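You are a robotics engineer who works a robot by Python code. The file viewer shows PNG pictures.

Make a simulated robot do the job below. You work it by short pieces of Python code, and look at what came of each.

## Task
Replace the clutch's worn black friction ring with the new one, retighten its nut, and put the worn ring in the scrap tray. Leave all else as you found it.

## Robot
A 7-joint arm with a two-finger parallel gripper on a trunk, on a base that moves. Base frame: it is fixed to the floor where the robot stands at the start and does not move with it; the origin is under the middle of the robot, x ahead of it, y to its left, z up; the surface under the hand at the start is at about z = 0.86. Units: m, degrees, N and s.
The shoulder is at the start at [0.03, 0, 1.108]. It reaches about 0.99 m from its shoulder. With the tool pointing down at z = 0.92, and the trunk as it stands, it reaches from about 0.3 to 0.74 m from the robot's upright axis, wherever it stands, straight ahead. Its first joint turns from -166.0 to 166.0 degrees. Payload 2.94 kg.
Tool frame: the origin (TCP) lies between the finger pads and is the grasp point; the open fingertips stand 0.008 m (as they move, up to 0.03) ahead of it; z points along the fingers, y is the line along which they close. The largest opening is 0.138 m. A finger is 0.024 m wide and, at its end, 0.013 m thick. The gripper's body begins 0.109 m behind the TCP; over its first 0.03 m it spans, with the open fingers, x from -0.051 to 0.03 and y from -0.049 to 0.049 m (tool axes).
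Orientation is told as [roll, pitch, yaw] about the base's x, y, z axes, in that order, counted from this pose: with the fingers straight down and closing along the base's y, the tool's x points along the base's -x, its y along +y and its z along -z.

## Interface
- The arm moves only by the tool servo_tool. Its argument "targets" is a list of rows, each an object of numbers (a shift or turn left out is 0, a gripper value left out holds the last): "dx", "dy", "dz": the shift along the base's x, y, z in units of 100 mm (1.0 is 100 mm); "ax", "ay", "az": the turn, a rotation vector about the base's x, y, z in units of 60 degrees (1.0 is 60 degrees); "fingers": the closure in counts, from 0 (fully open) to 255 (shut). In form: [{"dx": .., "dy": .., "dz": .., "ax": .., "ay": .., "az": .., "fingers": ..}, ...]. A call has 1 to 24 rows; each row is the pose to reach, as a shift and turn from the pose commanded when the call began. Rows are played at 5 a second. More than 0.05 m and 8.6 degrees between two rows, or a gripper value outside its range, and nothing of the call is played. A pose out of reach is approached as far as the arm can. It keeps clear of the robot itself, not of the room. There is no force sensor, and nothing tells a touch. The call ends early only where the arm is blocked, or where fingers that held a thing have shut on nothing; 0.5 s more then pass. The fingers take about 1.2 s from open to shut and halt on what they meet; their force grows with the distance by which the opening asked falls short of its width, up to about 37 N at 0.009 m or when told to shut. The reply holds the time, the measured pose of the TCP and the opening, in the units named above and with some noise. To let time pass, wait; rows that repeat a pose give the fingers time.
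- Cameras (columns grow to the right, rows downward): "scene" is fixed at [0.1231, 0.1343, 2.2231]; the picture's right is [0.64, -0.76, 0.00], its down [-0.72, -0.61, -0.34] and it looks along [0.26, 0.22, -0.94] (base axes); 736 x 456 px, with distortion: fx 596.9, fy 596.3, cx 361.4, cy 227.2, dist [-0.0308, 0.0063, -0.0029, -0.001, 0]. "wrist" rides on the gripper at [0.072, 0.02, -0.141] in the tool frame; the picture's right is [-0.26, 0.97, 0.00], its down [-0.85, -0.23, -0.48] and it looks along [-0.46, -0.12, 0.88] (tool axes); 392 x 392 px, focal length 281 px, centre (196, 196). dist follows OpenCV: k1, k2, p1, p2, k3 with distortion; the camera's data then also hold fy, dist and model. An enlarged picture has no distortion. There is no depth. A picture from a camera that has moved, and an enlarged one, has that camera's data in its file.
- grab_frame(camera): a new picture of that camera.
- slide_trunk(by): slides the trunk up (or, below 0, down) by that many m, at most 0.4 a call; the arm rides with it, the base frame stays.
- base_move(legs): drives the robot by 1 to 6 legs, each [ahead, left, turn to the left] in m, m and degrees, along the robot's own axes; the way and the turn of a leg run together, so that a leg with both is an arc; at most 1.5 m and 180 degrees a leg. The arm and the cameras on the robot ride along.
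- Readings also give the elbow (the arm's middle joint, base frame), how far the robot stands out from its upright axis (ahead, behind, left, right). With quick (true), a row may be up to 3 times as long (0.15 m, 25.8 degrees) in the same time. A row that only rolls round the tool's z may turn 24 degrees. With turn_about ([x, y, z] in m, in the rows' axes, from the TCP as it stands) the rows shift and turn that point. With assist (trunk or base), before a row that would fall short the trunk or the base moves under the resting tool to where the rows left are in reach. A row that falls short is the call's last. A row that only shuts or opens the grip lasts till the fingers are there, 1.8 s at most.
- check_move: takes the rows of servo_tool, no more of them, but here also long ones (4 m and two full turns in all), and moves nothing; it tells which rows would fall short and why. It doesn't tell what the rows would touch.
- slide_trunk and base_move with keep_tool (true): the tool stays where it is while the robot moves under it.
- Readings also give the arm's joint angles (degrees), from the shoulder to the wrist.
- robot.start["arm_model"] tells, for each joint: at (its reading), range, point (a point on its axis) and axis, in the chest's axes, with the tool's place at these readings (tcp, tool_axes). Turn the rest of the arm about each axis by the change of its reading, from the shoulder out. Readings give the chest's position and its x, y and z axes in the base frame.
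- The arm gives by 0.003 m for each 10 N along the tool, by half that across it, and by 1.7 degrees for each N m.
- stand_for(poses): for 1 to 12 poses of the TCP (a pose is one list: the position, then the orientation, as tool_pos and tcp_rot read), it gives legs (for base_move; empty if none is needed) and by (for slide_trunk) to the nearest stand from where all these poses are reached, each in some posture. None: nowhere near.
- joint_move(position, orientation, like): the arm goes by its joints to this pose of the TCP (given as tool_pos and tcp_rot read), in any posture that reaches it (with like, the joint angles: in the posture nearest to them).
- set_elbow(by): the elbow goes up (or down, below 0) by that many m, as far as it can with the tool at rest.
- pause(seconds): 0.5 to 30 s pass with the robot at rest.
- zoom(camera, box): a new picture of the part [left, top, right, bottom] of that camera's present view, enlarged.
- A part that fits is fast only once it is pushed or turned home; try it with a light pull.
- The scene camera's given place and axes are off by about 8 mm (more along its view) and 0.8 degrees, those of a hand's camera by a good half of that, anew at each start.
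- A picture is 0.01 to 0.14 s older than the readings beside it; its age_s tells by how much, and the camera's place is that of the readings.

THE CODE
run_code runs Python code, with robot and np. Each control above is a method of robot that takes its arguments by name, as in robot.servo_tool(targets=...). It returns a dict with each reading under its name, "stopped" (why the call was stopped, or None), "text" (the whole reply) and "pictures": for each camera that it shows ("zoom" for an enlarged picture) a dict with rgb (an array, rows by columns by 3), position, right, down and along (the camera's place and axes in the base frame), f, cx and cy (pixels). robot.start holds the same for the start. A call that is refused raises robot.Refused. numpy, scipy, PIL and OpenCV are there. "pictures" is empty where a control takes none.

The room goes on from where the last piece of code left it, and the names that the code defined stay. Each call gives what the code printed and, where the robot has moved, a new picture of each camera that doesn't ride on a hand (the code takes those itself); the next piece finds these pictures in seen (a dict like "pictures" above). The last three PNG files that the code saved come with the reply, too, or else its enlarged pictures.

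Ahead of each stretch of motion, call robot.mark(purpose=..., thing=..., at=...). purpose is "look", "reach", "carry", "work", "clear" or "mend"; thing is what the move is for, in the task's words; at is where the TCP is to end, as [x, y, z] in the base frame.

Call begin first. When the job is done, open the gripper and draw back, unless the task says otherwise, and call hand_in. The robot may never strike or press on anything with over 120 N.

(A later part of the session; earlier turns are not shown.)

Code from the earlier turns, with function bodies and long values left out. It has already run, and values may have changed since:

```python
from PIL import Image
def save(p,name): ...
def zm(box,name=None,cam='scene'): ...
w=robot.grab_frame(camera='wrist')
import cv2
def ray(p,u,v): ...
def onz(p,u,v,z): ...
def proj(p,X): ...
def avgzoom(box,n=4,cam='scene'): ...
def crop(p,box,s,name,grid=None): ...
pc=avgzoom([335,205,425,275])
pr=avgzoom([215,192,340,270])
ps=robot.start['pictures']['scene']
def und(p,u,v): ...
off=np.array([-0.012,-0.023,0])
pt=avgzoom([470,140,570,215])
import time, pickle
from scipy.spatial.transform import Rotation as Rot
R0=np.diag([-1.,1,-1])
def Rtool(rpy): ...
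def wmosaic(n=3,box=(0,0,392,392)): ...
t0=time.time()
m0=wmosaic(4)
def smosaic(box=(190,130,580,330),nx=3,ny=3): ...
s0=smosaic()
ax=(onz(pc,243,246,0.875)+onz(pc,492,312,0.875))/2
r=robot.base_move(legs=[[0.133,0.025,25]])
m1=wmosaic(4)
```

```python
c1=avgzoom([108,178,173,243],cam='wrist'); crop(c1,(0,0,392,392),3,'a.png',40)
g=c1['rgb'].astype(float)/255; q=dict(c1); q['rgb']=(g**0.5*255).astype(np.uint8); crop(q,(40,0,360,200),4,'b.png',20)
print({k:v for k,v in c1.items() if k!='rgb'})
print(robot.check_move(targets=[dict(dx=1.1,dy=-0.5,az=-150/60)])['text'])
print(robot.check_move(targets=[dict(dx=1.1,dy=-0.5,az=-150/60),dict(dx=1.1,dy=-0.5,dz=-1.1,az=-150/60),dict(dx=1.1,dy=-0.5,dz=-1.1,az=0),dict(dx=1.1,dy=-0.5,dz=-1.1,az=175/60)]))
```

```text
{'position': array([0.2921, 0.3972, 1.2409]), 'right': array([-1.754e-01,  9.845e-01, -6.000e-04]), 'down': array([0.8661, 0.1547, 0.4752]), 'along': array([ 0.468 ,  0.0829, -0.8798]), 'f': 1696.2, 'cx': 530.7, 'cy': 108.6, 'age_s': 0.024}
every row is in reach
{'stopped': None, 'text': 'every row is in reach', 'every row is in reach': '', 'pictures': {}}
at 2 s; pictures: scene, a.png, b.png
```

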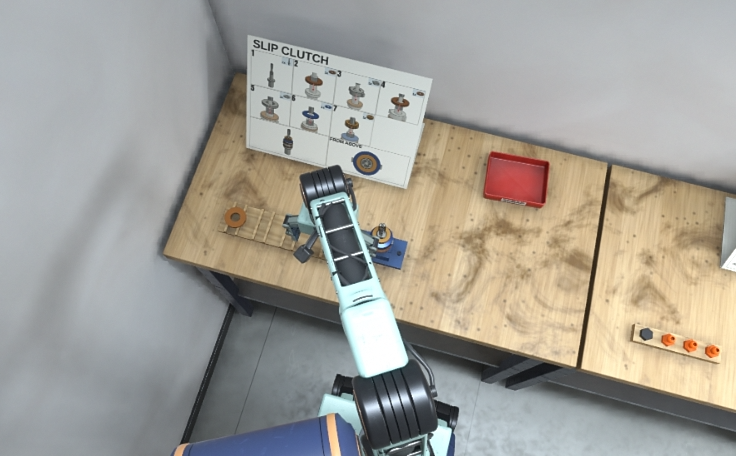

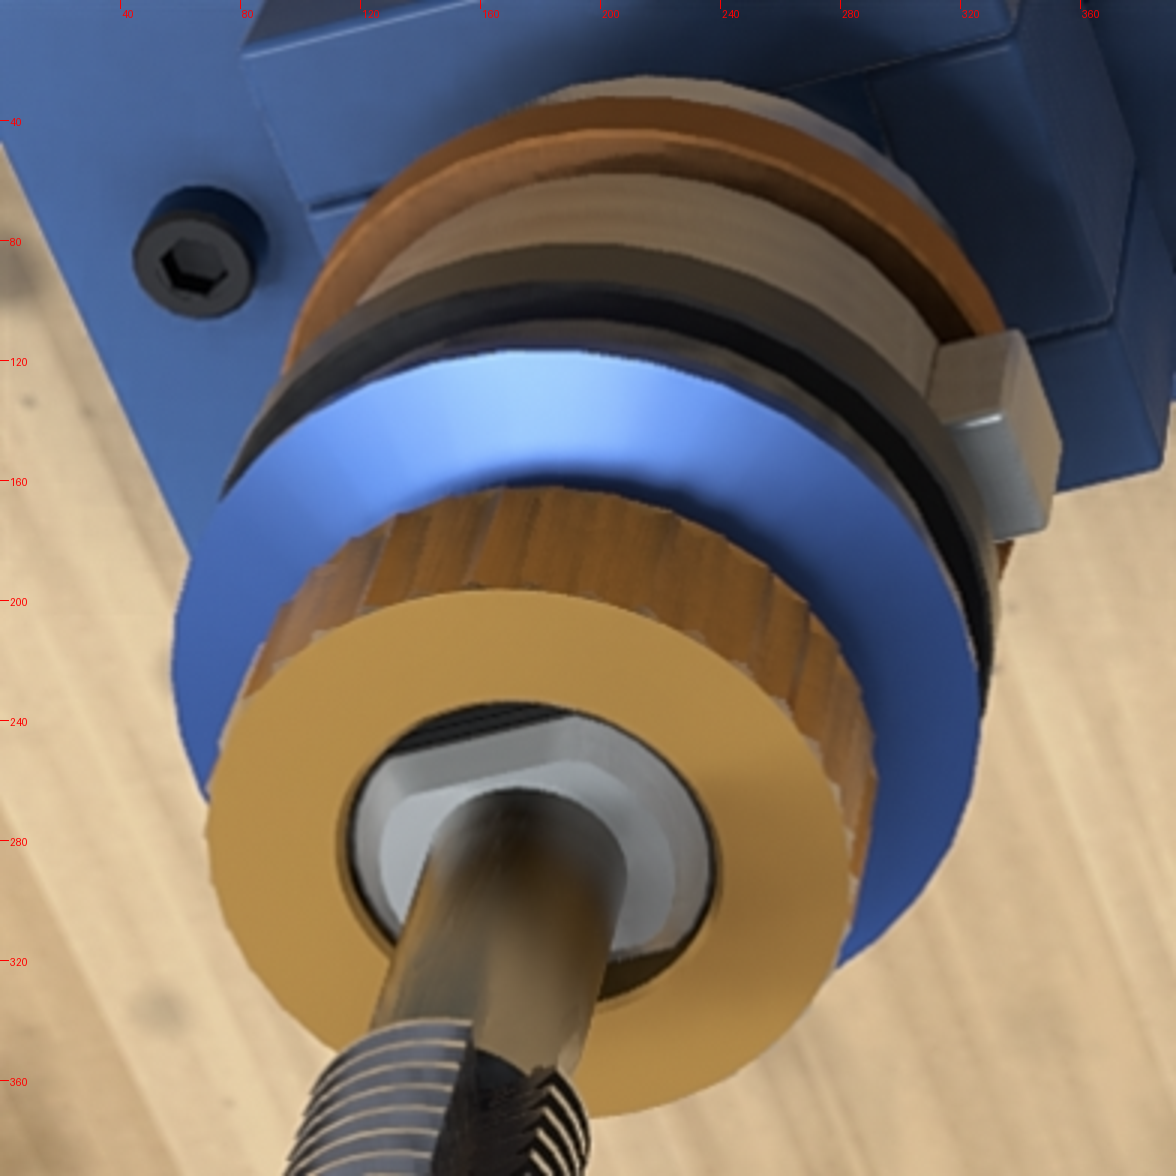

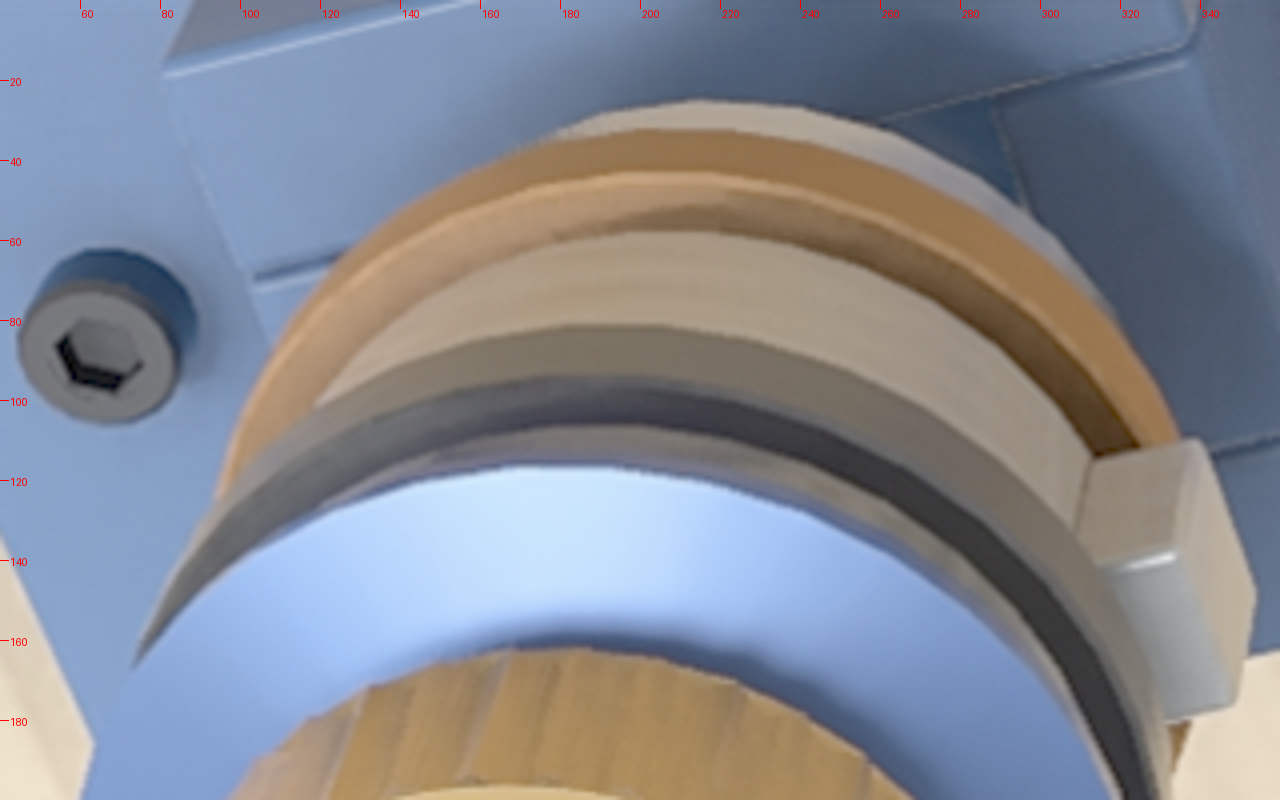

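```python
from scipy.optimize import least_squares
TH=np.radians(25.0); U=np.array([np.cos(TH),np.sin(TH),0]); V=np.array([-np.sin(TH),np.cos(TH),0]); Z=np.array([0,0,1.])
def camR(p): 
    return Rot.from_matrix(np.stack([p['right'],p['down'],p['along']],1)).as_matrix()
def withpose(p,R,t):
    q=dict(p); q.update(position=np.array(t),right=R[:,0],down=R[:,1],along=R[:,2]); return q
# nominal hand-eye
Rs=[Rtool(robot.start['tcp_rot']).T@camR(m0),Rtool(r['tcp_rot']).T@camR(m1)]
print(Rs[0].T.round(4),Rs[1].T.round(4))
print(Rtool(robot.start['tcp_rot']).T@(m0['position']-robot.start['tool_pos']),Rtool(r['tcp_rot']).T@(m1['position']-r['tool_pos']))
Rhe0=Rot.from_matrix(Rs).mean().as_matrix(); the0=np.array([0.072,0.0196,-0.141])
RES=0.0004; u0,u1,v0,v1=0.44,0.96,-0.36,0.62
gu,gv=np.meshgrid(np.arange(u0,u1,RES),np.arange(v0,v1,RES),indexing='ij')
def rect(p,zt):
    X=gu[...,None]*U+gv[...,None]*V+zt*Z
    uv=proj(p,X.reshape(-1,3)).reshape(*gu.shape,2).astype(np.float32)-0.5
    front=((X-p['position'])@p['along'])>0.02
    rgb=p['rgb'].astype(np.float32)
    hsv=cv2.cvtColor(p['rgb'],cv2.COLOR_RGB2HSV)
    m=((hsv[...,0]>10)&(hsv[...,0]<25)&(hsv[...,1]>35)&(hsv[...,1]<135)&(hsv[...,2]>70)).astype(np.uint8)
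    m=cv2.morphologyEx(m,cv2.MORPH_CLOSE,np.ones((7,7))); m=cv2.morphologyEx(m,cv2.MORPH_OPEN,np.ones((25,25)))
    if 'info' in p:
        for k in range(392,m.shape[0],392): m[k-1:k+1]=0; m[:,k-1:k+1]=0
    g=np.log(rgb[...,1]+rgb[...,2]+10)
    if 'info' in p:
        g=g.copy(); n=m.shape[0]//392; A=[];b=[]
        for j in range(n):
            for i in range(n):
                if i<n-1:
                    a=np.zeros(n*n);a[j*n+i]=1;a[j*n+i+1]=-1;A.append(a);b.append(np.median(g[j*392:(j+1)*392,(i+1)*392]-g[j*392:(j+1)*392,(i+1)*392-1]))
                if j<n-1:
                    a=np.zeros(n*n);a[j*n+i]=1;a[(j+1)*n+i]=-1;A.append(a);b.append(np.median(g[(j+1)*392,i*392:(i+1)*392]-g[(j+1)*392-1,i*392:(i+1)*392]))
        o=np.linalg.lstsq(np.array(A),np.array(b),rcond=None)[0].reshape(n,n); g+=np.kron(o,np.ones((392,392))).astype(np.float32)
        m=cv2.morphologyEx(m,cv2.MORPH_CLOSE,np.ones((5,5)))
    G=cv2.remap(cv2.GaussianBlur(g,(0,0),0.7),uv[...,0],uv[...,1],cv2.INTER_LINEAR); M=cv2.remap(m,uv[...,0],uv[...,1],cv2.INTER_NEAREST)*front
    M[(gu>0.515)&(gu<0.62)&(gv>0.225)&(gv<0.53)]=0
    M[(gu>0.54)&(gu<0.63)&(gv>0.055)&(gv<0.2)]=0
    M=cv2.erode(M.astype(np.uint8),np.ones((9,9))).astype(np.float32)
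    bl=lambda s: cv2.GaussianBlur(G*M,(0,0),s)/np.maximum(cv2.GaussianBlur(M,(0,0),s),1e-3)
    return ((bl(1.0)-bl(8))*M).astype(np.float32),M
def match(A,B,sr=12,h=28,step=36):
    (Ga,Ma),(Gb,Mb)=A,B; out=[]
    for i in range(h+sr,Ga.shape[0]-h-sr,step):
        for j in range(h+sr,Ga.shape[1]-h-sr,step):
            if Ma[i-h:i+h+1,j-h:j+h+1].min()<1 or Mb[i-h:i+h+1,j-h:j+h+1].min()<1: continue
            c=cv2.matchTemplate(Gb[i-h-sr:i+h+sr+1,j-h-sr:j+h+sr+1],Ga[i-h:i+h+1,j-h:j+h+1],cv2.TM_CCOEFF_NORMED)
            a,b=np.unravel_index(c.argmax(),c.shape)
            if c[a,b]<0.75 or min(a,b)<1 or max(a,b)>2*sr-1: continue
            gr=np.array([c[a+1,b]-c[a-1,b],c[a,b+1]-c[a,b-1]])/2
            hxy=(c[a+1,b+1]+c[a-1,b-1]-c[a+1,b-1]-c[a-1,b+1])/4
            H=-np.array([[c[a+1,b]+c[a-1,b]-2*c[a,b],hxy],[hxy,c[a,b+1]+c[a,b-1]-2*c[a,b]]])
            if np.linalg.eigvalsh(H)[0]<0.004: continue
            d=np.linalg.solve(H,gr)+[a-sr,b-sr]
            out.append((i,j,d[0],d[1],np.sqrt(H[0,0]/(1.02-c[a,b])),np.sqrt(H[1,1]/(1.02-c[a,b]))))
    return np.array(out)
def gX(i,j,zt): return (u0+i*RES)[:,None]*U+(v0+j*RES)[:,None]*V+zt*Z
def onzN(p,uv,z):
    d=p['along']+np.outer((uv[:,0]-p['cx'])/p['f'],p['right'])+np.outer((uv[:,1]-p['cy'])/p['f'],p['down'])
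    return p['position']+d*((z-p['position'][2])/d[:,2])[:,None]
views=[]
def addview(m,rd): views.append(dict(m=m,rd=rd,est=m)); return len(views)-1
addview(s0,None); addview(m0,robot.start); addview(m1,r)
views[0]['est']=withpose(s0,camR(s0),s0['position']+off)
ZT=0.86; pairs={}
def domatch(prs,sr=12):
    rc={k:rect(views[k]['est'],ZT) for k in set(sum(map(list,prs),[]))}
    for a,b in prs:
        o=match(rc[a],rc[b],sr)
        if len(o)<8: print(a,b,'few',len(o)); pairs.pop((a,b),None); continue
        pairs[(a,b)]=(proj(views[a]['est'],gX(o[:,0],o[:,1],ZT)),proj(views[b]['est'],gX(o[:,0]+o[:,2],o[:,1]+o[:,3],ZT)),np.clip(o[:,4:6],0,1.0))
        print(a,b,len(o),'shift mm',(np.median(o[:,2:4],0)*RES*1e3).round(2),(np.median(abs(o[:,2:4]),0)*RES*1e3).round(2))
    return rc
HE=np.zeros(6)
def he(x): return Rhe0@Rot.from_rotvec(x[3:6]*1e-3).as_matrix(), the0+x[:3]*1e-3
extra=[]
def solve(verbose=True):
    global ZT,HE,COV
    n=len(views)
    def poses(x):
        return [withpose(v['m'],Rot.from_rotvec(x[7+6*k+3:7+6*k+6]*1e-3).as_matrix()@Re[k],v['est']['position']+x[7+6*k:7+6*k+3]*1e-3) for k,v in enumerate(views)]
    Re=[camR(v['est']) for v in views]; Rm=[camR(v['m']) for v in views]
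    def f(x):
        zt=0.86+x[6]*1e-3; Rh,th=he(x); P=poses(x); res=[x[:3]/4,x[3:6]/7,[x[6]/5]]
        for k,(v,p) in enumerate(zip(views,P)):
            Rp=np.stack([p['right'],p['down'],p['along']],1)
            if v['rd'] is None:
                res+= [(p['position']-v['m']['position'])/0.01,Rot.from_matrix(Rp@Rm[k].T).as_rotvec()/0.014]
            else:
                Rt=Rp@Rh.T; tt=p['position']-Rt@th
                res+=[(tt-v['rd']['tool_pos'])/0.0005,Rot.from_matrix(Rt@Rtool(v['rd']['tcp_rot']).T).as_rotvec()/0.0017]
                res+=[(tt+Rt@the0-v['m']['position'])/0.0009,Rot.from_matrix(Rt@Rhe0@Rm[k].T).as_rotvec()/0.0025]
        for (a,b),(ua,ub,wg) in pairs.items():
            d=onzN(P[a],ua,zt)-onzN(P[b],ub,zt); e=(np.stack([d@U,d@V],1)*wg/0.00015).ravel()
            res.append(np.sign(e)*np.sqrt(np.log1p(e**2)))
        for ex in extra: res.append(ex(x,P))
        return np.concatenate(res)
    x0=np.zeros(7+6*n); x0[:6]=HE; x0[6]=(ZT-0.86)*1e3
    s=least_squares(f,x0,method='lm'); x=s.x; P=poses(x)
    HE=x[:6].copy(); ZT=0.86+x[6]*1e-3; Rh,th=he(HE); COV=np.linalg.inv(s.jac.T@s.jac)
    for v,p in zip(views,P):
        v['est']=p
        if v['rd'] is not None:
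            v['Rt']=camR(p)@Rh.T; v['tt']=p['position']-v['Rt']@th
    if verbose:
        print('HE',HE.round(2),'ZT',round(ZT,4),'sd',np.sqrt(np.diag(COV))[:7].round(2))
        for k,v in enumerate(views):
            if v['rd'] is not None: print(k,v['tt'].round(4),((v['tt']-v['rd']['tool_pos'])*1e3).round(2),Rot.from_matrix(v['Rt']@R0).as_euler('xyz',degrees=True).round(2))
        print({k:(np.median(abs(onzN(P[k[0]],a,ZT)-onzN(P[k[1]],b,ZT))[:,:2])*1e3).round(3).item() for k,(a,b,_) in pairs.items()})
rc=domatch([(0,1),(0,2),(1,2)],sr=25); solve()
rc=domatch([(0,1),(0,2),(1,2)],sr=6); solve()
Image.fromarray(np.clip(np.stack([rc[k][0] for k in range(3)],2)*1500+128,0,255).astype(np.uint8)).resize((1225,650)).save('a.png')
```

```text
[[-0.262   0.9651 -0.0029]
 [-0.8479 -0.2317 -0.4768]
 [-0.4608 -0.1225  0.879 ]] [[-0.2638  0.9646  0.0011]
 [-0.8496 -0.2318 -0.4738]
 [-0.4568 -0.1259  0.8806]]
[ 0.0713      0.01805475 -0.14053173] [ 0.07188077  0.01875136 -0.14242567]
0 1 576 shift mm [ 3.13 -0.99] [3.13 0.99]
0 2 362 shift mm [ 3.69 -1.71] [3.69 1.71]
1 2 292 shift mm [ 3.95 -2.54] [3.95 2.54]
HE [ 2.42  0.25  0.57  3.98 11.84  5.33] ZT 0.863 sd [2.48 2.21 3.   0.99 2.75 4.84 3.7 ]
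1 [0.3729 0.2197 1.0988] [ 0.17 -0.2  -0.13] [ 0.01 -0.04  0.08]
2 [0.3654 0.4109 1.0989] [ 0.12 -0.29  0.34] [-0.04 -0.05 25.34]
{(0, 1): 0.034, (0, 2): 0.033, (1, 2): 0.043}
0 1 575 shift mm [0. 0.] [0.03 0.02]
0 2 376 shift mm [0.01 0.  ] [0.03 0.02]
1 2 288 shift mm [-0. -0.] [0.03 0.02]
HE [ 1.36  0.13  0.41  4.02 11.89  5.22] ZT 0.8619 sd [2.49 2.21 3.   0.99 2.75 4.84 3.7 ]
1 [0.3729 0.2197 1.0988] [ 0.17 -0.23 -0.13] [ 0.01 -0.03  0.08]
2 [0.3654 0.4109 1.0989] [ 0.12 -0.26  0.34] [-0.04 -0.05 25.34]
{(0, 1): 0.025, (0, 2): 0.025, (1, 2): 0.023}
at 2 s; pictures: a.png
```

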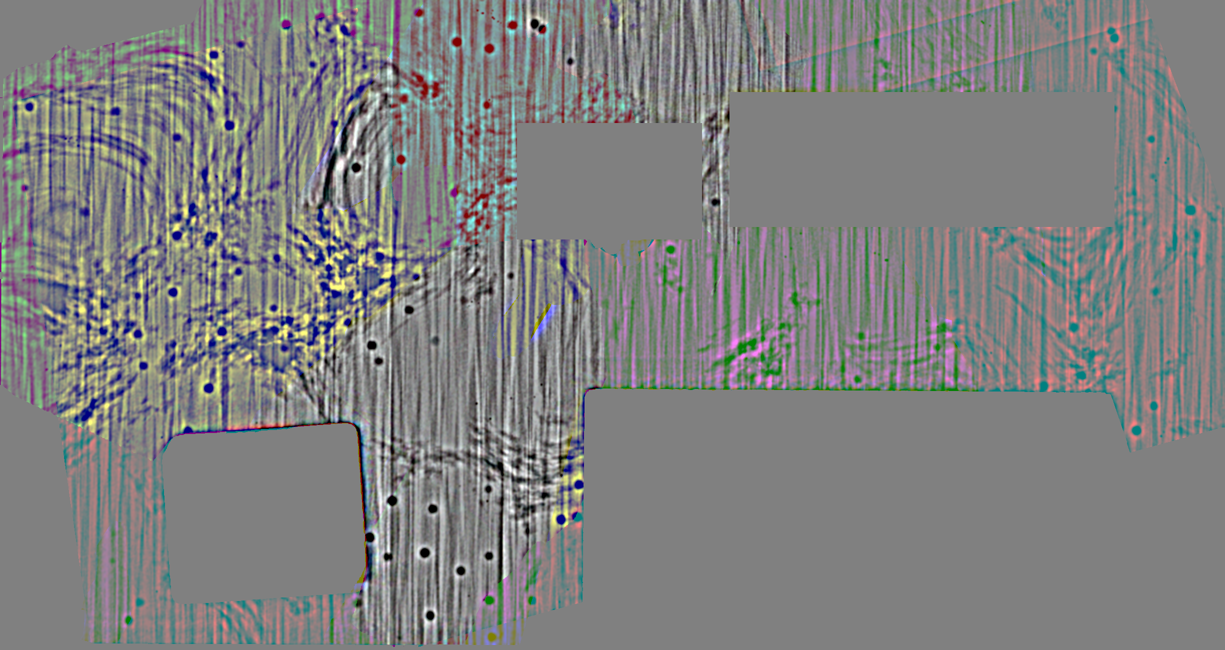

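```python
def est(k,p): return withpose(p,camR(views[k]['est']),views[k]['est']['position'])
def tri(obs):
    A=np.zeros((3,3));b=np.zeros(3)
    for p,u,v in obs:
        d=ray(p,u,v); M=np.eye(3)-np.outer(d,d); A+=M; b+=M@p['position']
    X=np.linalg.solve(A,b); return X,[(proj(p,X)[0]-[u,v]).round(1) for p,u,v in obs]
top=tri([(est(0,pc),382.8,131.5),(est(2,m1),509,1038)]); print(top)
print(tri([(est(0,pc),377,187),(est(2,c1),177,284.5)]))
cmd=dict(p=views[2]['tt'].copy(),yaw=25.34,f=0)
log=[]
def rows_for(wps):
    return [dict(dx=float((p[0]-cmd['p'][0])*10),dy=float((p[1]-cmd['p'][1])*10),dz=float((p[2]-cmd['p'][2])*10),az=float((y-cmd['yaw'])/60),fingers=float(f)) for p,y,f in wps]
def play(wps,**kw):
    rd=robot.servo_tool(targets=rows_for(wps),**kw)
    p,y,f=wps[-1]; cmd.update(p=np.array(p,float),yaw=y,f=f); log.append((dict(cmd),{k:v for k,v in rd.items() if k!='pictures'}))
    print('t',rd['clock'],'cmd',np.round(p,4),round(y,1),f,'| err mm',((np.array(rd['tool_pos'])-p)*1e3).round(1),'rot',rd['tcp_rot'],'w',rd['grip_width'],'q',rd['joint angles'],'STOP '+rd['text'] if rd['stopped'] else '')
    return rd
def ease(t,a=0.25):
    vm=1/(1-a)
    return np.where(t<a,vm*t*t/(2*a),np.where(t>1-a,1-vm*(1-t)**2/(2*a),vm*(t-a/2)))
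def line(p,yaw=None,f=None,step=0.035,astep=8.3,n=None,start=None,a=0.25):
    p0,y0,f0=start or (cmd['p'],cmd['yaw'],cmd['f']); p=np.array(p,float); yaw=y0 if yaw is None else yaw; f=f0 if f is None else f
    n=n or int(max(1,np.ceil(max(np.linalg.norm(p-p0)/step,abs(yaw-y0)/astep)/(1-a))))
    return [(p0+(p-p0)*s,y0+(yaw-y0)*s,round(f0+(f-f0)*s)) for s in ease(np.arange(1,n+1)/n,a)]
tgt=[top[0][0],top[0][1],1.075]
robot.mark(purpose='reach',thing='nut',at=[float(tgt[0]),float(tgt[1]),0.995])
wp=line(tgt,-125,110,a=0.15); print(len(wp))
rd=play(wp); print(rd['text'],rd['pictures'].keys())
m2=wmosaic(4); k=addview(m2,rd); save(m2,'a.png')
```

```text
(array([0.47454611, 0.36808844, 1.03564849]), [array([-0., -0.]), array([-0., -0.])])
(array([0.47459042, 0.36804385, 0.97921041]), [array([0.2, 0.7]), array([0.9, 1. ])])
22
t 6.6 cmd [0.4745 0.3681 1.075 ] -125.0 110 | err mm [-0.  -0.1  0. ] rot [0.0, 0.2, -125.3] w 0.0787 q [-40.0, 12.9, -26.0, 101.3, 6.2, 67.1, 162.7] 
clock: 6.6
tool_pos: [0.4745, 0.368, 1.075]
tcp_rot: [0.0, 0.2, -125.3]
grip_width: 0.0787
joint angles: [-40.0, 12.9, -26.0, 101.3, 6.2, 67.1, 162.7]
elbow: [0.2098, 0.1578, 1.4539]
joints allow a turn about the tool's z of: [10.0, -340.0]
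trunk travel left (down, up): [-0.328, 0.126]
robot x, y, heading: [0.1209, 0.053, 25.0]
stands out: [0.545, 0.283, 0.285, 0.283]
chest position: [0.123, 0.0527, 1.1076]
chest axes: [[0.9043, 0.427, 0.0], [-0.427, 0.9043, 0.0], [0.0, 0.0, 1.0]] dict_keys([])
at 7 s; pictures: scene, a.png
```

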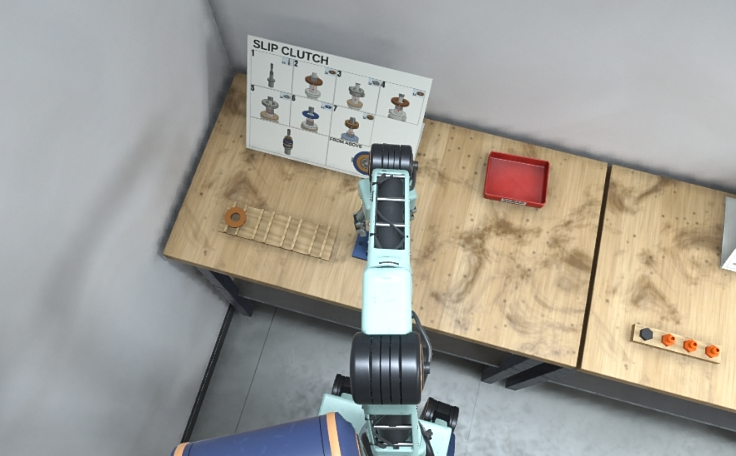

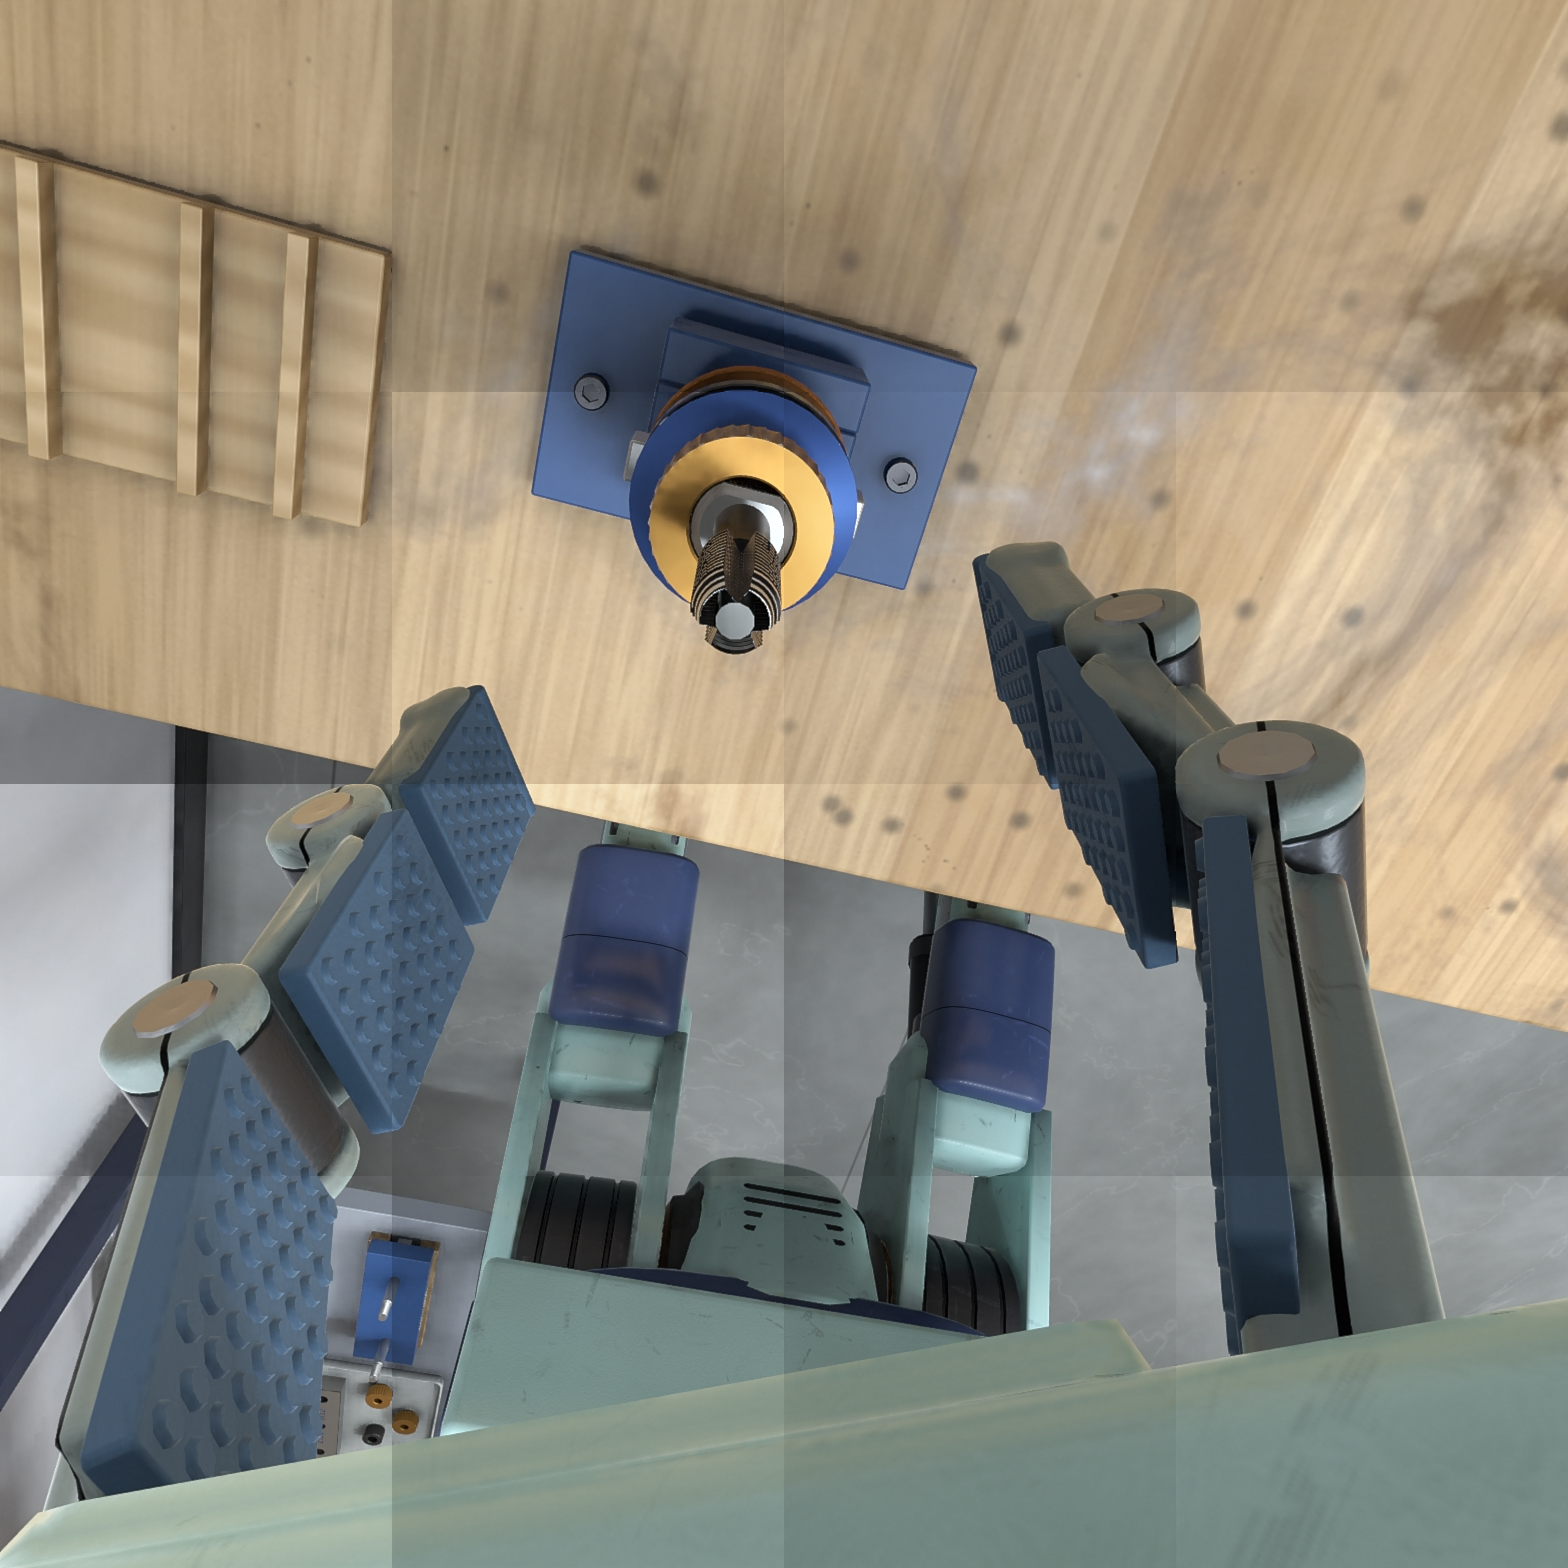

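```python
def initview(k):
    v=views[k]; Rh,th=he(HE); Rt=Rtool(v['rd']['tcp_rot']); v['est']=withpose(v['m'],Rt@Rh,np.array(v['rd']['tool_pos'])+Rt@th)
initview(3)
domatch([(0,3),(1,3),(2,3)],sr=20); solve(); domatch([(0,3),(1,3),(2,3)],sr=5); solve()
c2=avgzoom([150,88,222,166],cam='wrist')
top=tri([(est(0,pc),382.8,131.5),(est(2,m1),509,1038),(est(3,m2),735.5,621)]); print(top)
crop(m2,(380,660,560,940),4,'a.png',20); crop(m2,(950,520,1220,820),4,'b.png',20); crop(c2,(0,0,392,392),3,'c.png',40)
```

```text
0 3 few 0
1 3 few 0
2 3 few 0
HE [ 1.35  0.13  0.41  4.02 11.89  5.22] ZT 0.8619 sd [2.49 2.21 3.   0.99 2.75 4.84 3.7 ]
1 [0.3729 0.2197 1.0988] [ 0.17 -0.23 -0.13] [ 0.01 -0.03  0.08]
2 [0.3654 0.4109 1.0989] [ 0.12 -0.26  0.34] [-0.04 -0.05 25.34]
3 [0.4748 0.3681 1.0752] [0.3  0.07 0.19] [-4.0000e-02  1.6000e-01 -1.2528e+02]
{(0, 1): 0.025, (0, 2): 0.025, (1, 2): 0.023}
0 3 few 0
1 3 few 0
2 3 few 0
HE [ 1.35  0.13  0.41  4.02 11.89  5.22] ZT 0.8619 sd [2.49 2.21 3.   0.99 2.75 4.84 3.7 ]
1 [0.3729 0.2197 1.0988] [ 0.17 -0.23 -0.13] [ 0.01 -0.03  0.08]
2 [0.3654 0.4109 1.0989] [ 0.12 -0.26  0.34] [-0.04 -0.05 25.34]
3 [0.4748 0.3681 1.0752] [0.3  0.07 0.19] [-4.0000e-02  1.6000e-01 -1.2528e+02]
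{(0, 1): 0.025, (0, 2): 0.025, (1, 2): 0.023}
(array([0.47757753, 0.37163594, 1.02900494]), [array([-3.2, -6.4]), array([19.7, -7.1]), array([29.6, 21.7])])
at 7 s; pictures: a.png, b.png, c.png
```

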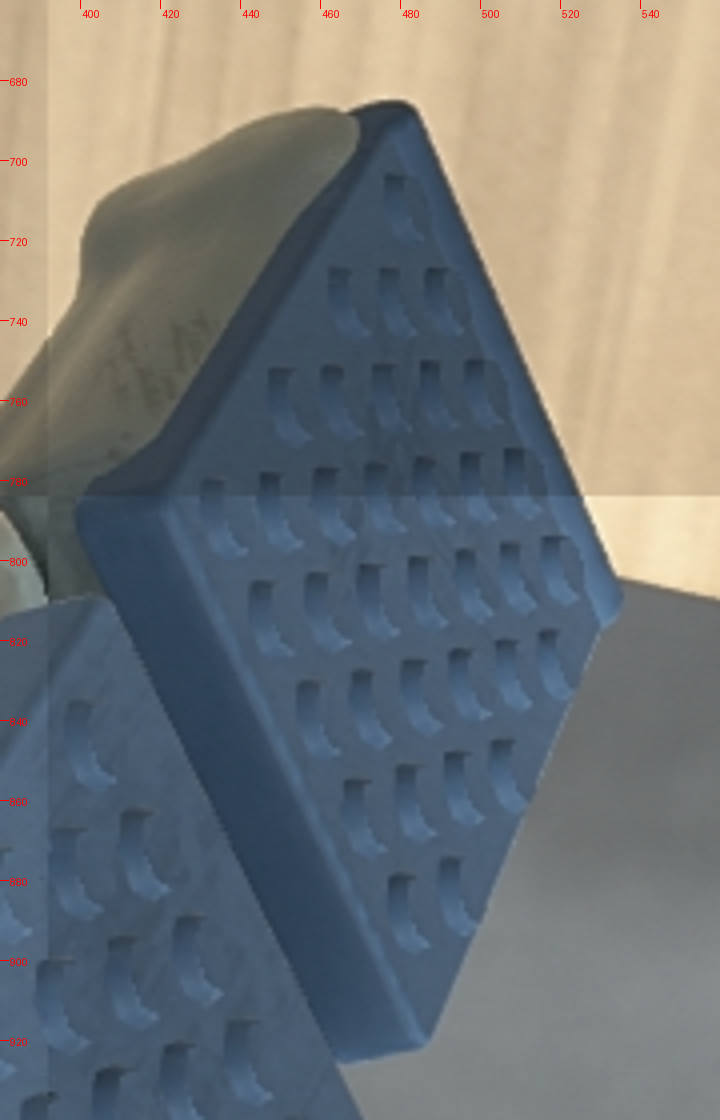

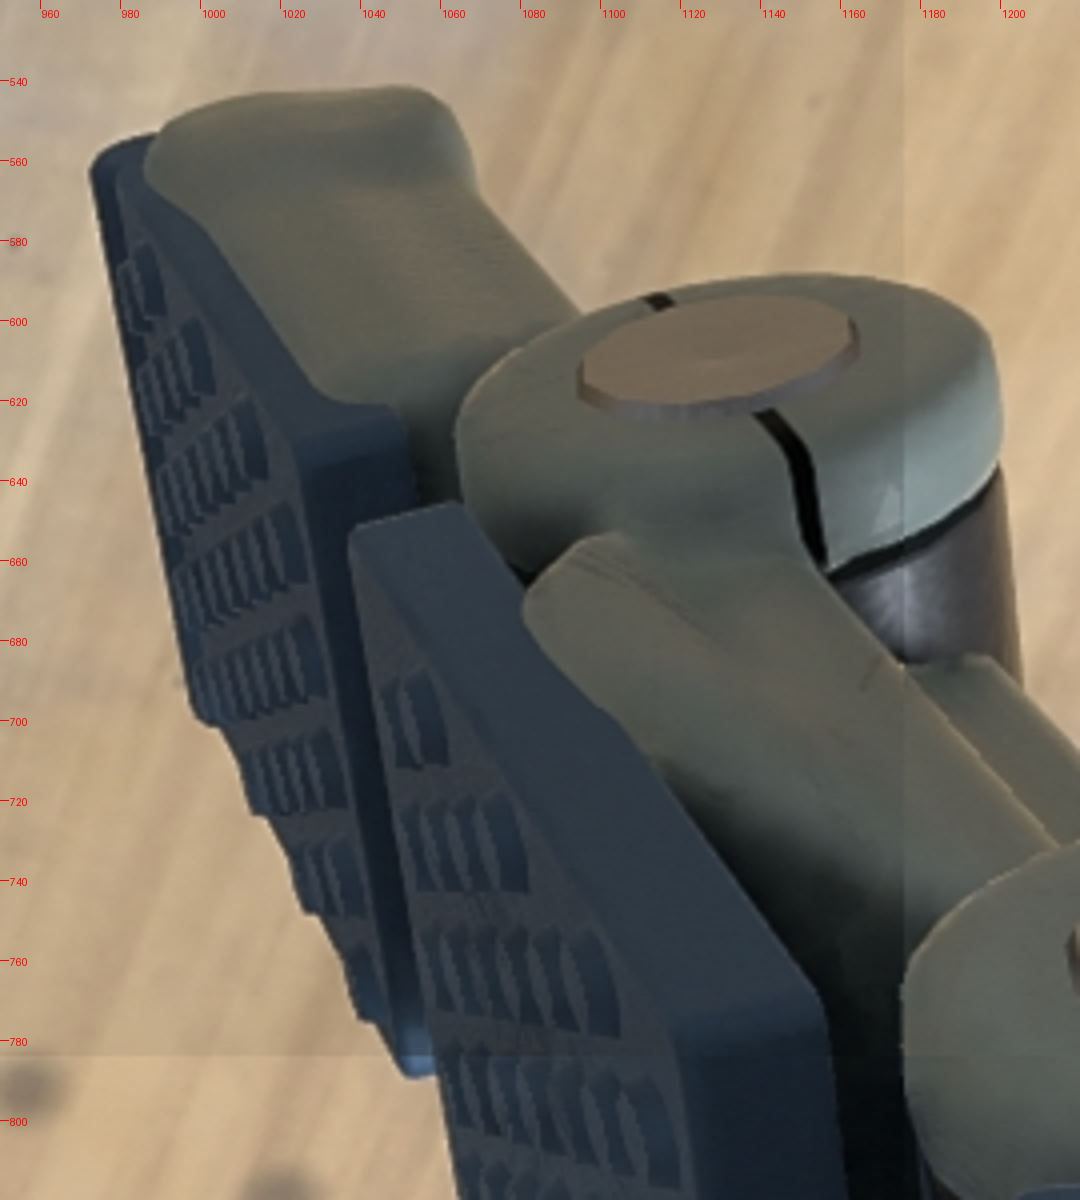

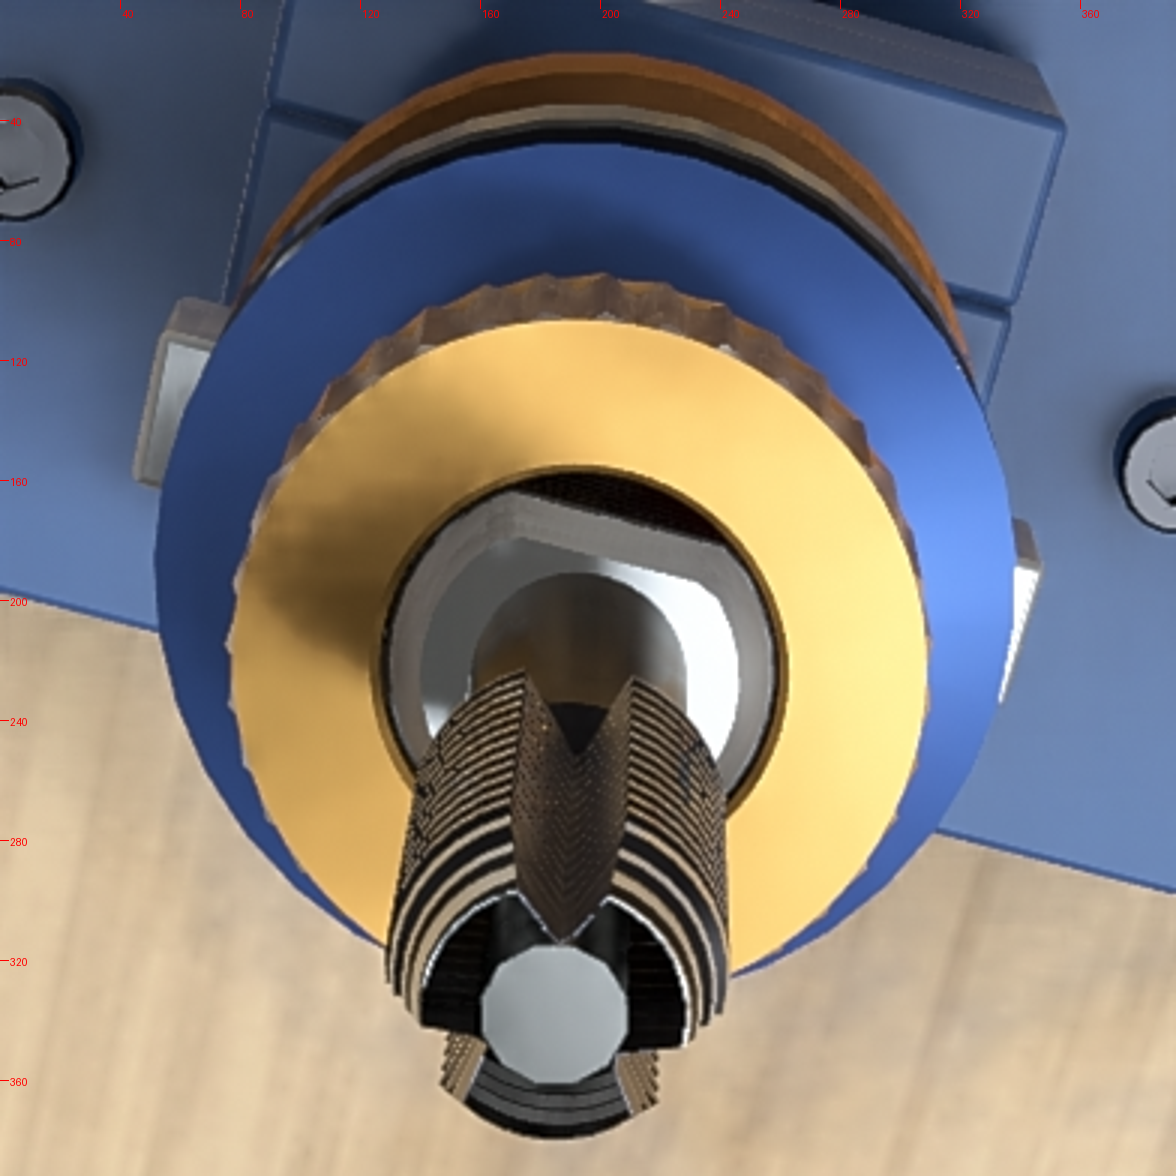

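```python
domatch([(0,3),(1,3),(2,3)],sr=45); solve(); domatch([(0,3),(1,3),(2,3)],sr=5); solve()
top=tri([(est(0,pc),382.8,131.5),(est(2,m1),509,1038),(est(3,c2),184.8,337.8)]); print(top)
print(tri([(est(0,pc),377,187),(est(2,c1),177,284.5),(est(3,c2),193,222)]))
print(top[0]@U,top[0]@V)
```

```text
0 3 155 shift mm [9.57 8.38] [9.57 8.38]
1 3 160 shift mm [9.45 8.6 ] [9.45 8.6 ]
2 3 114 shift mm [9.76 8.64] [9.76 8.64]
HE [-2.79  2.94  0.06  3.35 16.27 -3.08] ZT 0.8592 sd [0.43 0.41 2.99 0.8  1.36 2.22 3.11]
1 [0.3728 0.2198 1.0988] [ 0.09 -0.06 -0.08] [0.02 0.   0.04]
2 [0.3655 0.4108 1.099 ] [ 0.19 -0.39  0.37] [-3.00e-02 -1.00e-02  2.53e+01]
3 [0.4747 0.368  1.0751] [ 0.24 -0.03  0.11] [-7.0000e-02  8.0000e-02 -1.2519e+02]
{(0, 1): 0.025, (0, 2): 0.026, (1, 2): 0.023, (0, 3): 0.042, (1, 3): 0.036, (2, 3): 0.039}
0 3 156 shift mm [0.03 0.  ] [0.05 0.02]
1 3 180 shift mm [0. 0.] [0.04 0.03]
2 3 121 shift mm [ 0.02 -0.01] [0.03 0.03]
HE [-2.82  3.03  0.05  3.38 15.85 -2.24] ZT 0.8592 sd [0.43 0.42 2.99 0.79 1.45 2.4  3.11]
1 [0.3727 0.2198 1.0988] [-0.01 -0.06 -0.08] [0.02 0.   0.04]
2 [0.3656 0.4108 1.099 ] [ 0.28 -0.37  0.38] [-3.00e-02 -1.00e-02  2.53e+01]
3 [0.4747 0.3679 1.0751] [ 0.25 -0.05  0.1 ] [-7.0000e-02  8.0000e-02 -1.2519e+02]
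{(0, 1): 0.025, (0, 2): 0.026, (1, 2): 0.023, (0, 3): 0.034, (1, 3): 0.037, (2, 3): 0.034}
(array([0.47903833, 0.37361265, 1.03450682]), [array([-0. ,  0.1]), array([-0.2,  0.1]), array([-0.3, -0.3])])
(array([0.47913806, 0.37364531, 0.97747087]), [array([0. , 0.6]), array([1.1, 0.9]), array([0.5, 0.2])])
0.5920516987417319 0.13615771144344027
at 7 s; pictures: none, as the robot has not moved
```

```python
def toolcam(p):
    Rh,th=he(HE); return withpose(p,Rh,th)
def ony(p,u,v,y):
    d=ray(p,u,v); return p['position']+d*(y-p['position'][1])/d[1]
def symtri(p,L,Rr):
    p=toolcam(p); S=np.diag([1,-1,1.]); A=np.zeros((3,3));b=np.zeros(3); rays=[(S@p['position'],S@ray(p,*L)),(p['position'],ray(p,*Rr))]
    for o,d in rays:
        M=np.eye(3)-np.outer(d,d); A+=M; b+=M@o
    return np.linalg.solve(A,b)
def pairw(p,L,Rr,w):
    p=toolcam(p); a=ray(p,*L); b=ray(p,*Rr); s=np.linalg.lstsq(np.stack([-a,b],1),[0,w,0],rcond=None)[0]
    return ((p['position']+a*s[0])*1e3).round(1),((p['position']+b*s[1])*1e3).round(1)
for p,w_,prs in [(m2,0.0787,[((483,686),(972.5,560)),((536,811),(998,700)),((421,785),(1025,632)),((487,921),(1051,788))]),(m1,0.1379,[((267,784),(1212,546)),((337,912),(1225,702))])]:
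    for L,Rr in prs: print(w_,pairw(p,L,Rr,w_),pairw(p,L,Rr,w_+0.001))
from scipy.ndimage import map_coordinates, gaussian_filter
def circ(c,r_,z,a0=0,a1=360,n=120):
    a=np.radians(np.linspace(a0,a1,n)); return np.stack([c[0]+r_*np.cos(a),c[1]+r_*np.sin(a),np.full(n,z)],1)
def overlay(p,curves,name,s=3,box=None,gamma=0.7):
    box=box or (0,0,p['rgb'].shape[1],p['rgb'].shape[0])
    im=((p['rgb'][box[1]:box[3],box[0]:box[2]]/255.)**gamma*255).astype(np.uint8); im=cv2.resize(im,None,fx=s,fy=s,interpolation=cv2.INTER_CUBIC)
    cols=[(255,0,0),(0,255,0),(255,255,0),(255,0,255),(0,255,255),(255,255,255)]
    for i,C in enumerate(curves):
        for u,v in (proj(p,C)-box[:2])*s: cv2.circle(im,(int(u),int(v)),1,cols[i%6],-1)
    Image.fromarray(im).save(name)
AX=np.array([0.4791,0.3736])
def fitpts(obs,c=None,r_=None,z=None,z0=0.95):
    def un(x): return (x[:2] if c is None else c),(x[2] if r_ is None else r_),(x[3] if z is None else z)
    def f(x):
        cc,rr,zz=un(x)
        return np.concatenate([np.linalg.norm(onzN(p,np.array(uv,float),zz)[:,:2]-cc,axis=1)-rr for p,uv in obs])*1e3
    X=np.concatenate([onzN(p,np.array(uv,float),z or z0) for p,uv in obs])
    s=least_squares(f,[*X.mean(0)[:2],0.02,z0],x_scale=1e-3,loss='soft_l1',f_scale=0.2); cc,rr,zz=un(s.x); return np.round(cc,5),round(float(rr),5),round(float(zz),5),round(float(np.median(abs(s.fun))),3)
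E0,E1,E2=est(0,pc),est(2,c1),est(3,c2)
A3=lambda L:np.array(L)/3
S4=lambda L:np.array(L)/4+[260,100]
B4=lambda L:np.array(L)/4+[40,0]
res={}
res['spring']=fitpts([(E2,A3([(154,560),(590,142),(1016,570),(250,295),(930,295),(230,815),(900,872)])),(E1,A3([(171,670),(550,350),(980,690),(850,455),(290,440)])),(E0,S4([(163,420),(763,420),(460,703)]))])
res['nut top']=fitpts([(E2,A3([(232,670),(590,319),(928,660)])),(E1,A3([(208,830),(510,588),(853,880),(600,1117)])),(E0,S4([(237,350),(700,350),(470,567)]))])
res['nut bot']=fitpts([(E2,A3([(575,277),(690,290),(470,290)])),(E1,A3([(540,486),(700,522),(380,520)])),(E0,S4([(470,610)]))],c=AX)
res['black top']=fitpts([(E1,B4([(610,375),(400,415),(850,445)])),(E2,A3([(590,122)]))],c=AX,r_=0.026)
res['black bot']=fitpts([(E1,B4([(630,324),(400,365),(900,405)])),(E2,A3([(590,104)]))],c=AX,r_=0.026)
res['low top']=fitpts([(E1,B4([(680,171),(450,215),(950,250)])),(E2,A3([(600,72)]))],c=AX,r_=0.026)
res['low bot']=fitpts([(E1,B4([(690,128),(450,180),(950,195)])),(E2,A3([(600,52)]))],c=AX,r_=0.026)
res['plate bot']=fitpts([(E1,B4([(610,425),(450,444),(850,503)]))],c=AX,z=res['black top'][2])
res['hub bot']=fitpts([(E1,B4([(670,231),(450,290),(950,310)]))],c=AX,z=res['low top'][2])
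for k_,v_ in res.items(): print(k_,v_)
cv_=[circ(*v_[:3]) for v_ in res.values()]
overlay(E1,cv_,'a.png');overlay(E2,cv_,'b.png');overlay(E0,cv_,'c.png',4,(270,100,480,330))
```

```text
0.0787 (array([ 12.5, -39.2,  24.1]), array([12.7, 39.5, 24.1])) (array([ 11.8, -39.9,  26.2]), array([12. , 39.8, 26.2]))
0.0787 (array([-11.2, -39.2,  24.4]), array([-11.3,  39.5,  24.3])) (array([-12.2, -40. ,  26.5]), array([-12.3,  39.7,  26.4]))
0.0787 (array([ 14.2, -38.3, -12.6]), array([ 14.7,  40.4, -12.4])) (array([ 13.5, -39.1, -10.9]), array([ 14. ,  40.6, -10.8]))
0.0787 (array([ -8.2, -38.3, -12.1]), array([ -7.9,  40.4, -11.9])) (array([ -9.1, -39.1, -10.5]), array([ -8.8,  40.6, -10.3]))
0.1379 (array([ 12.3, -68.8,   6. ]), array([12.5, 69.1,  6. ])) (array([ 11.9, -69.5,   7. ]), array([12.1, 69.4,  7.1]))
0.1379 (array([-11.2, -68.8,   6. ]), array([-11.1,  69.1,   6. ])) (array([-11.8, -69.5,   7. ]), array([-11.7,  69.4,   7.1]))
spring (array([0.47906, 0.37358]), 0.02607, 0.96028, 0.086)
nut top (array([0.47901, 0.37357]), 0.01969, 0.97831, 0.065)
nut bot (array([0.4791, 0.3736]), 0.01959, 0.96568, 0.09)
black top (array([0.4791, 0.3736]), 0.026, 0.95154, 0.339)
black bot (array([0.4791, 0.3736]), 0.026, 0.94563, 0.17)
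low top (array([0.4791, 0.3736]), 0.026, 0.92857, 0.202)
low bot (array([0.4791, 0.3736]), 0.026, 0.92332, 0.092)
plate bot (array([0.4791, 0.3736]), 0.02367, 0.95154, 0.152)
hub bot (array([0.4791, 0.3736]), 0.02272, 0.92857, 0.11)
at 7 s; pictures: a.png, b.png, c.png
```

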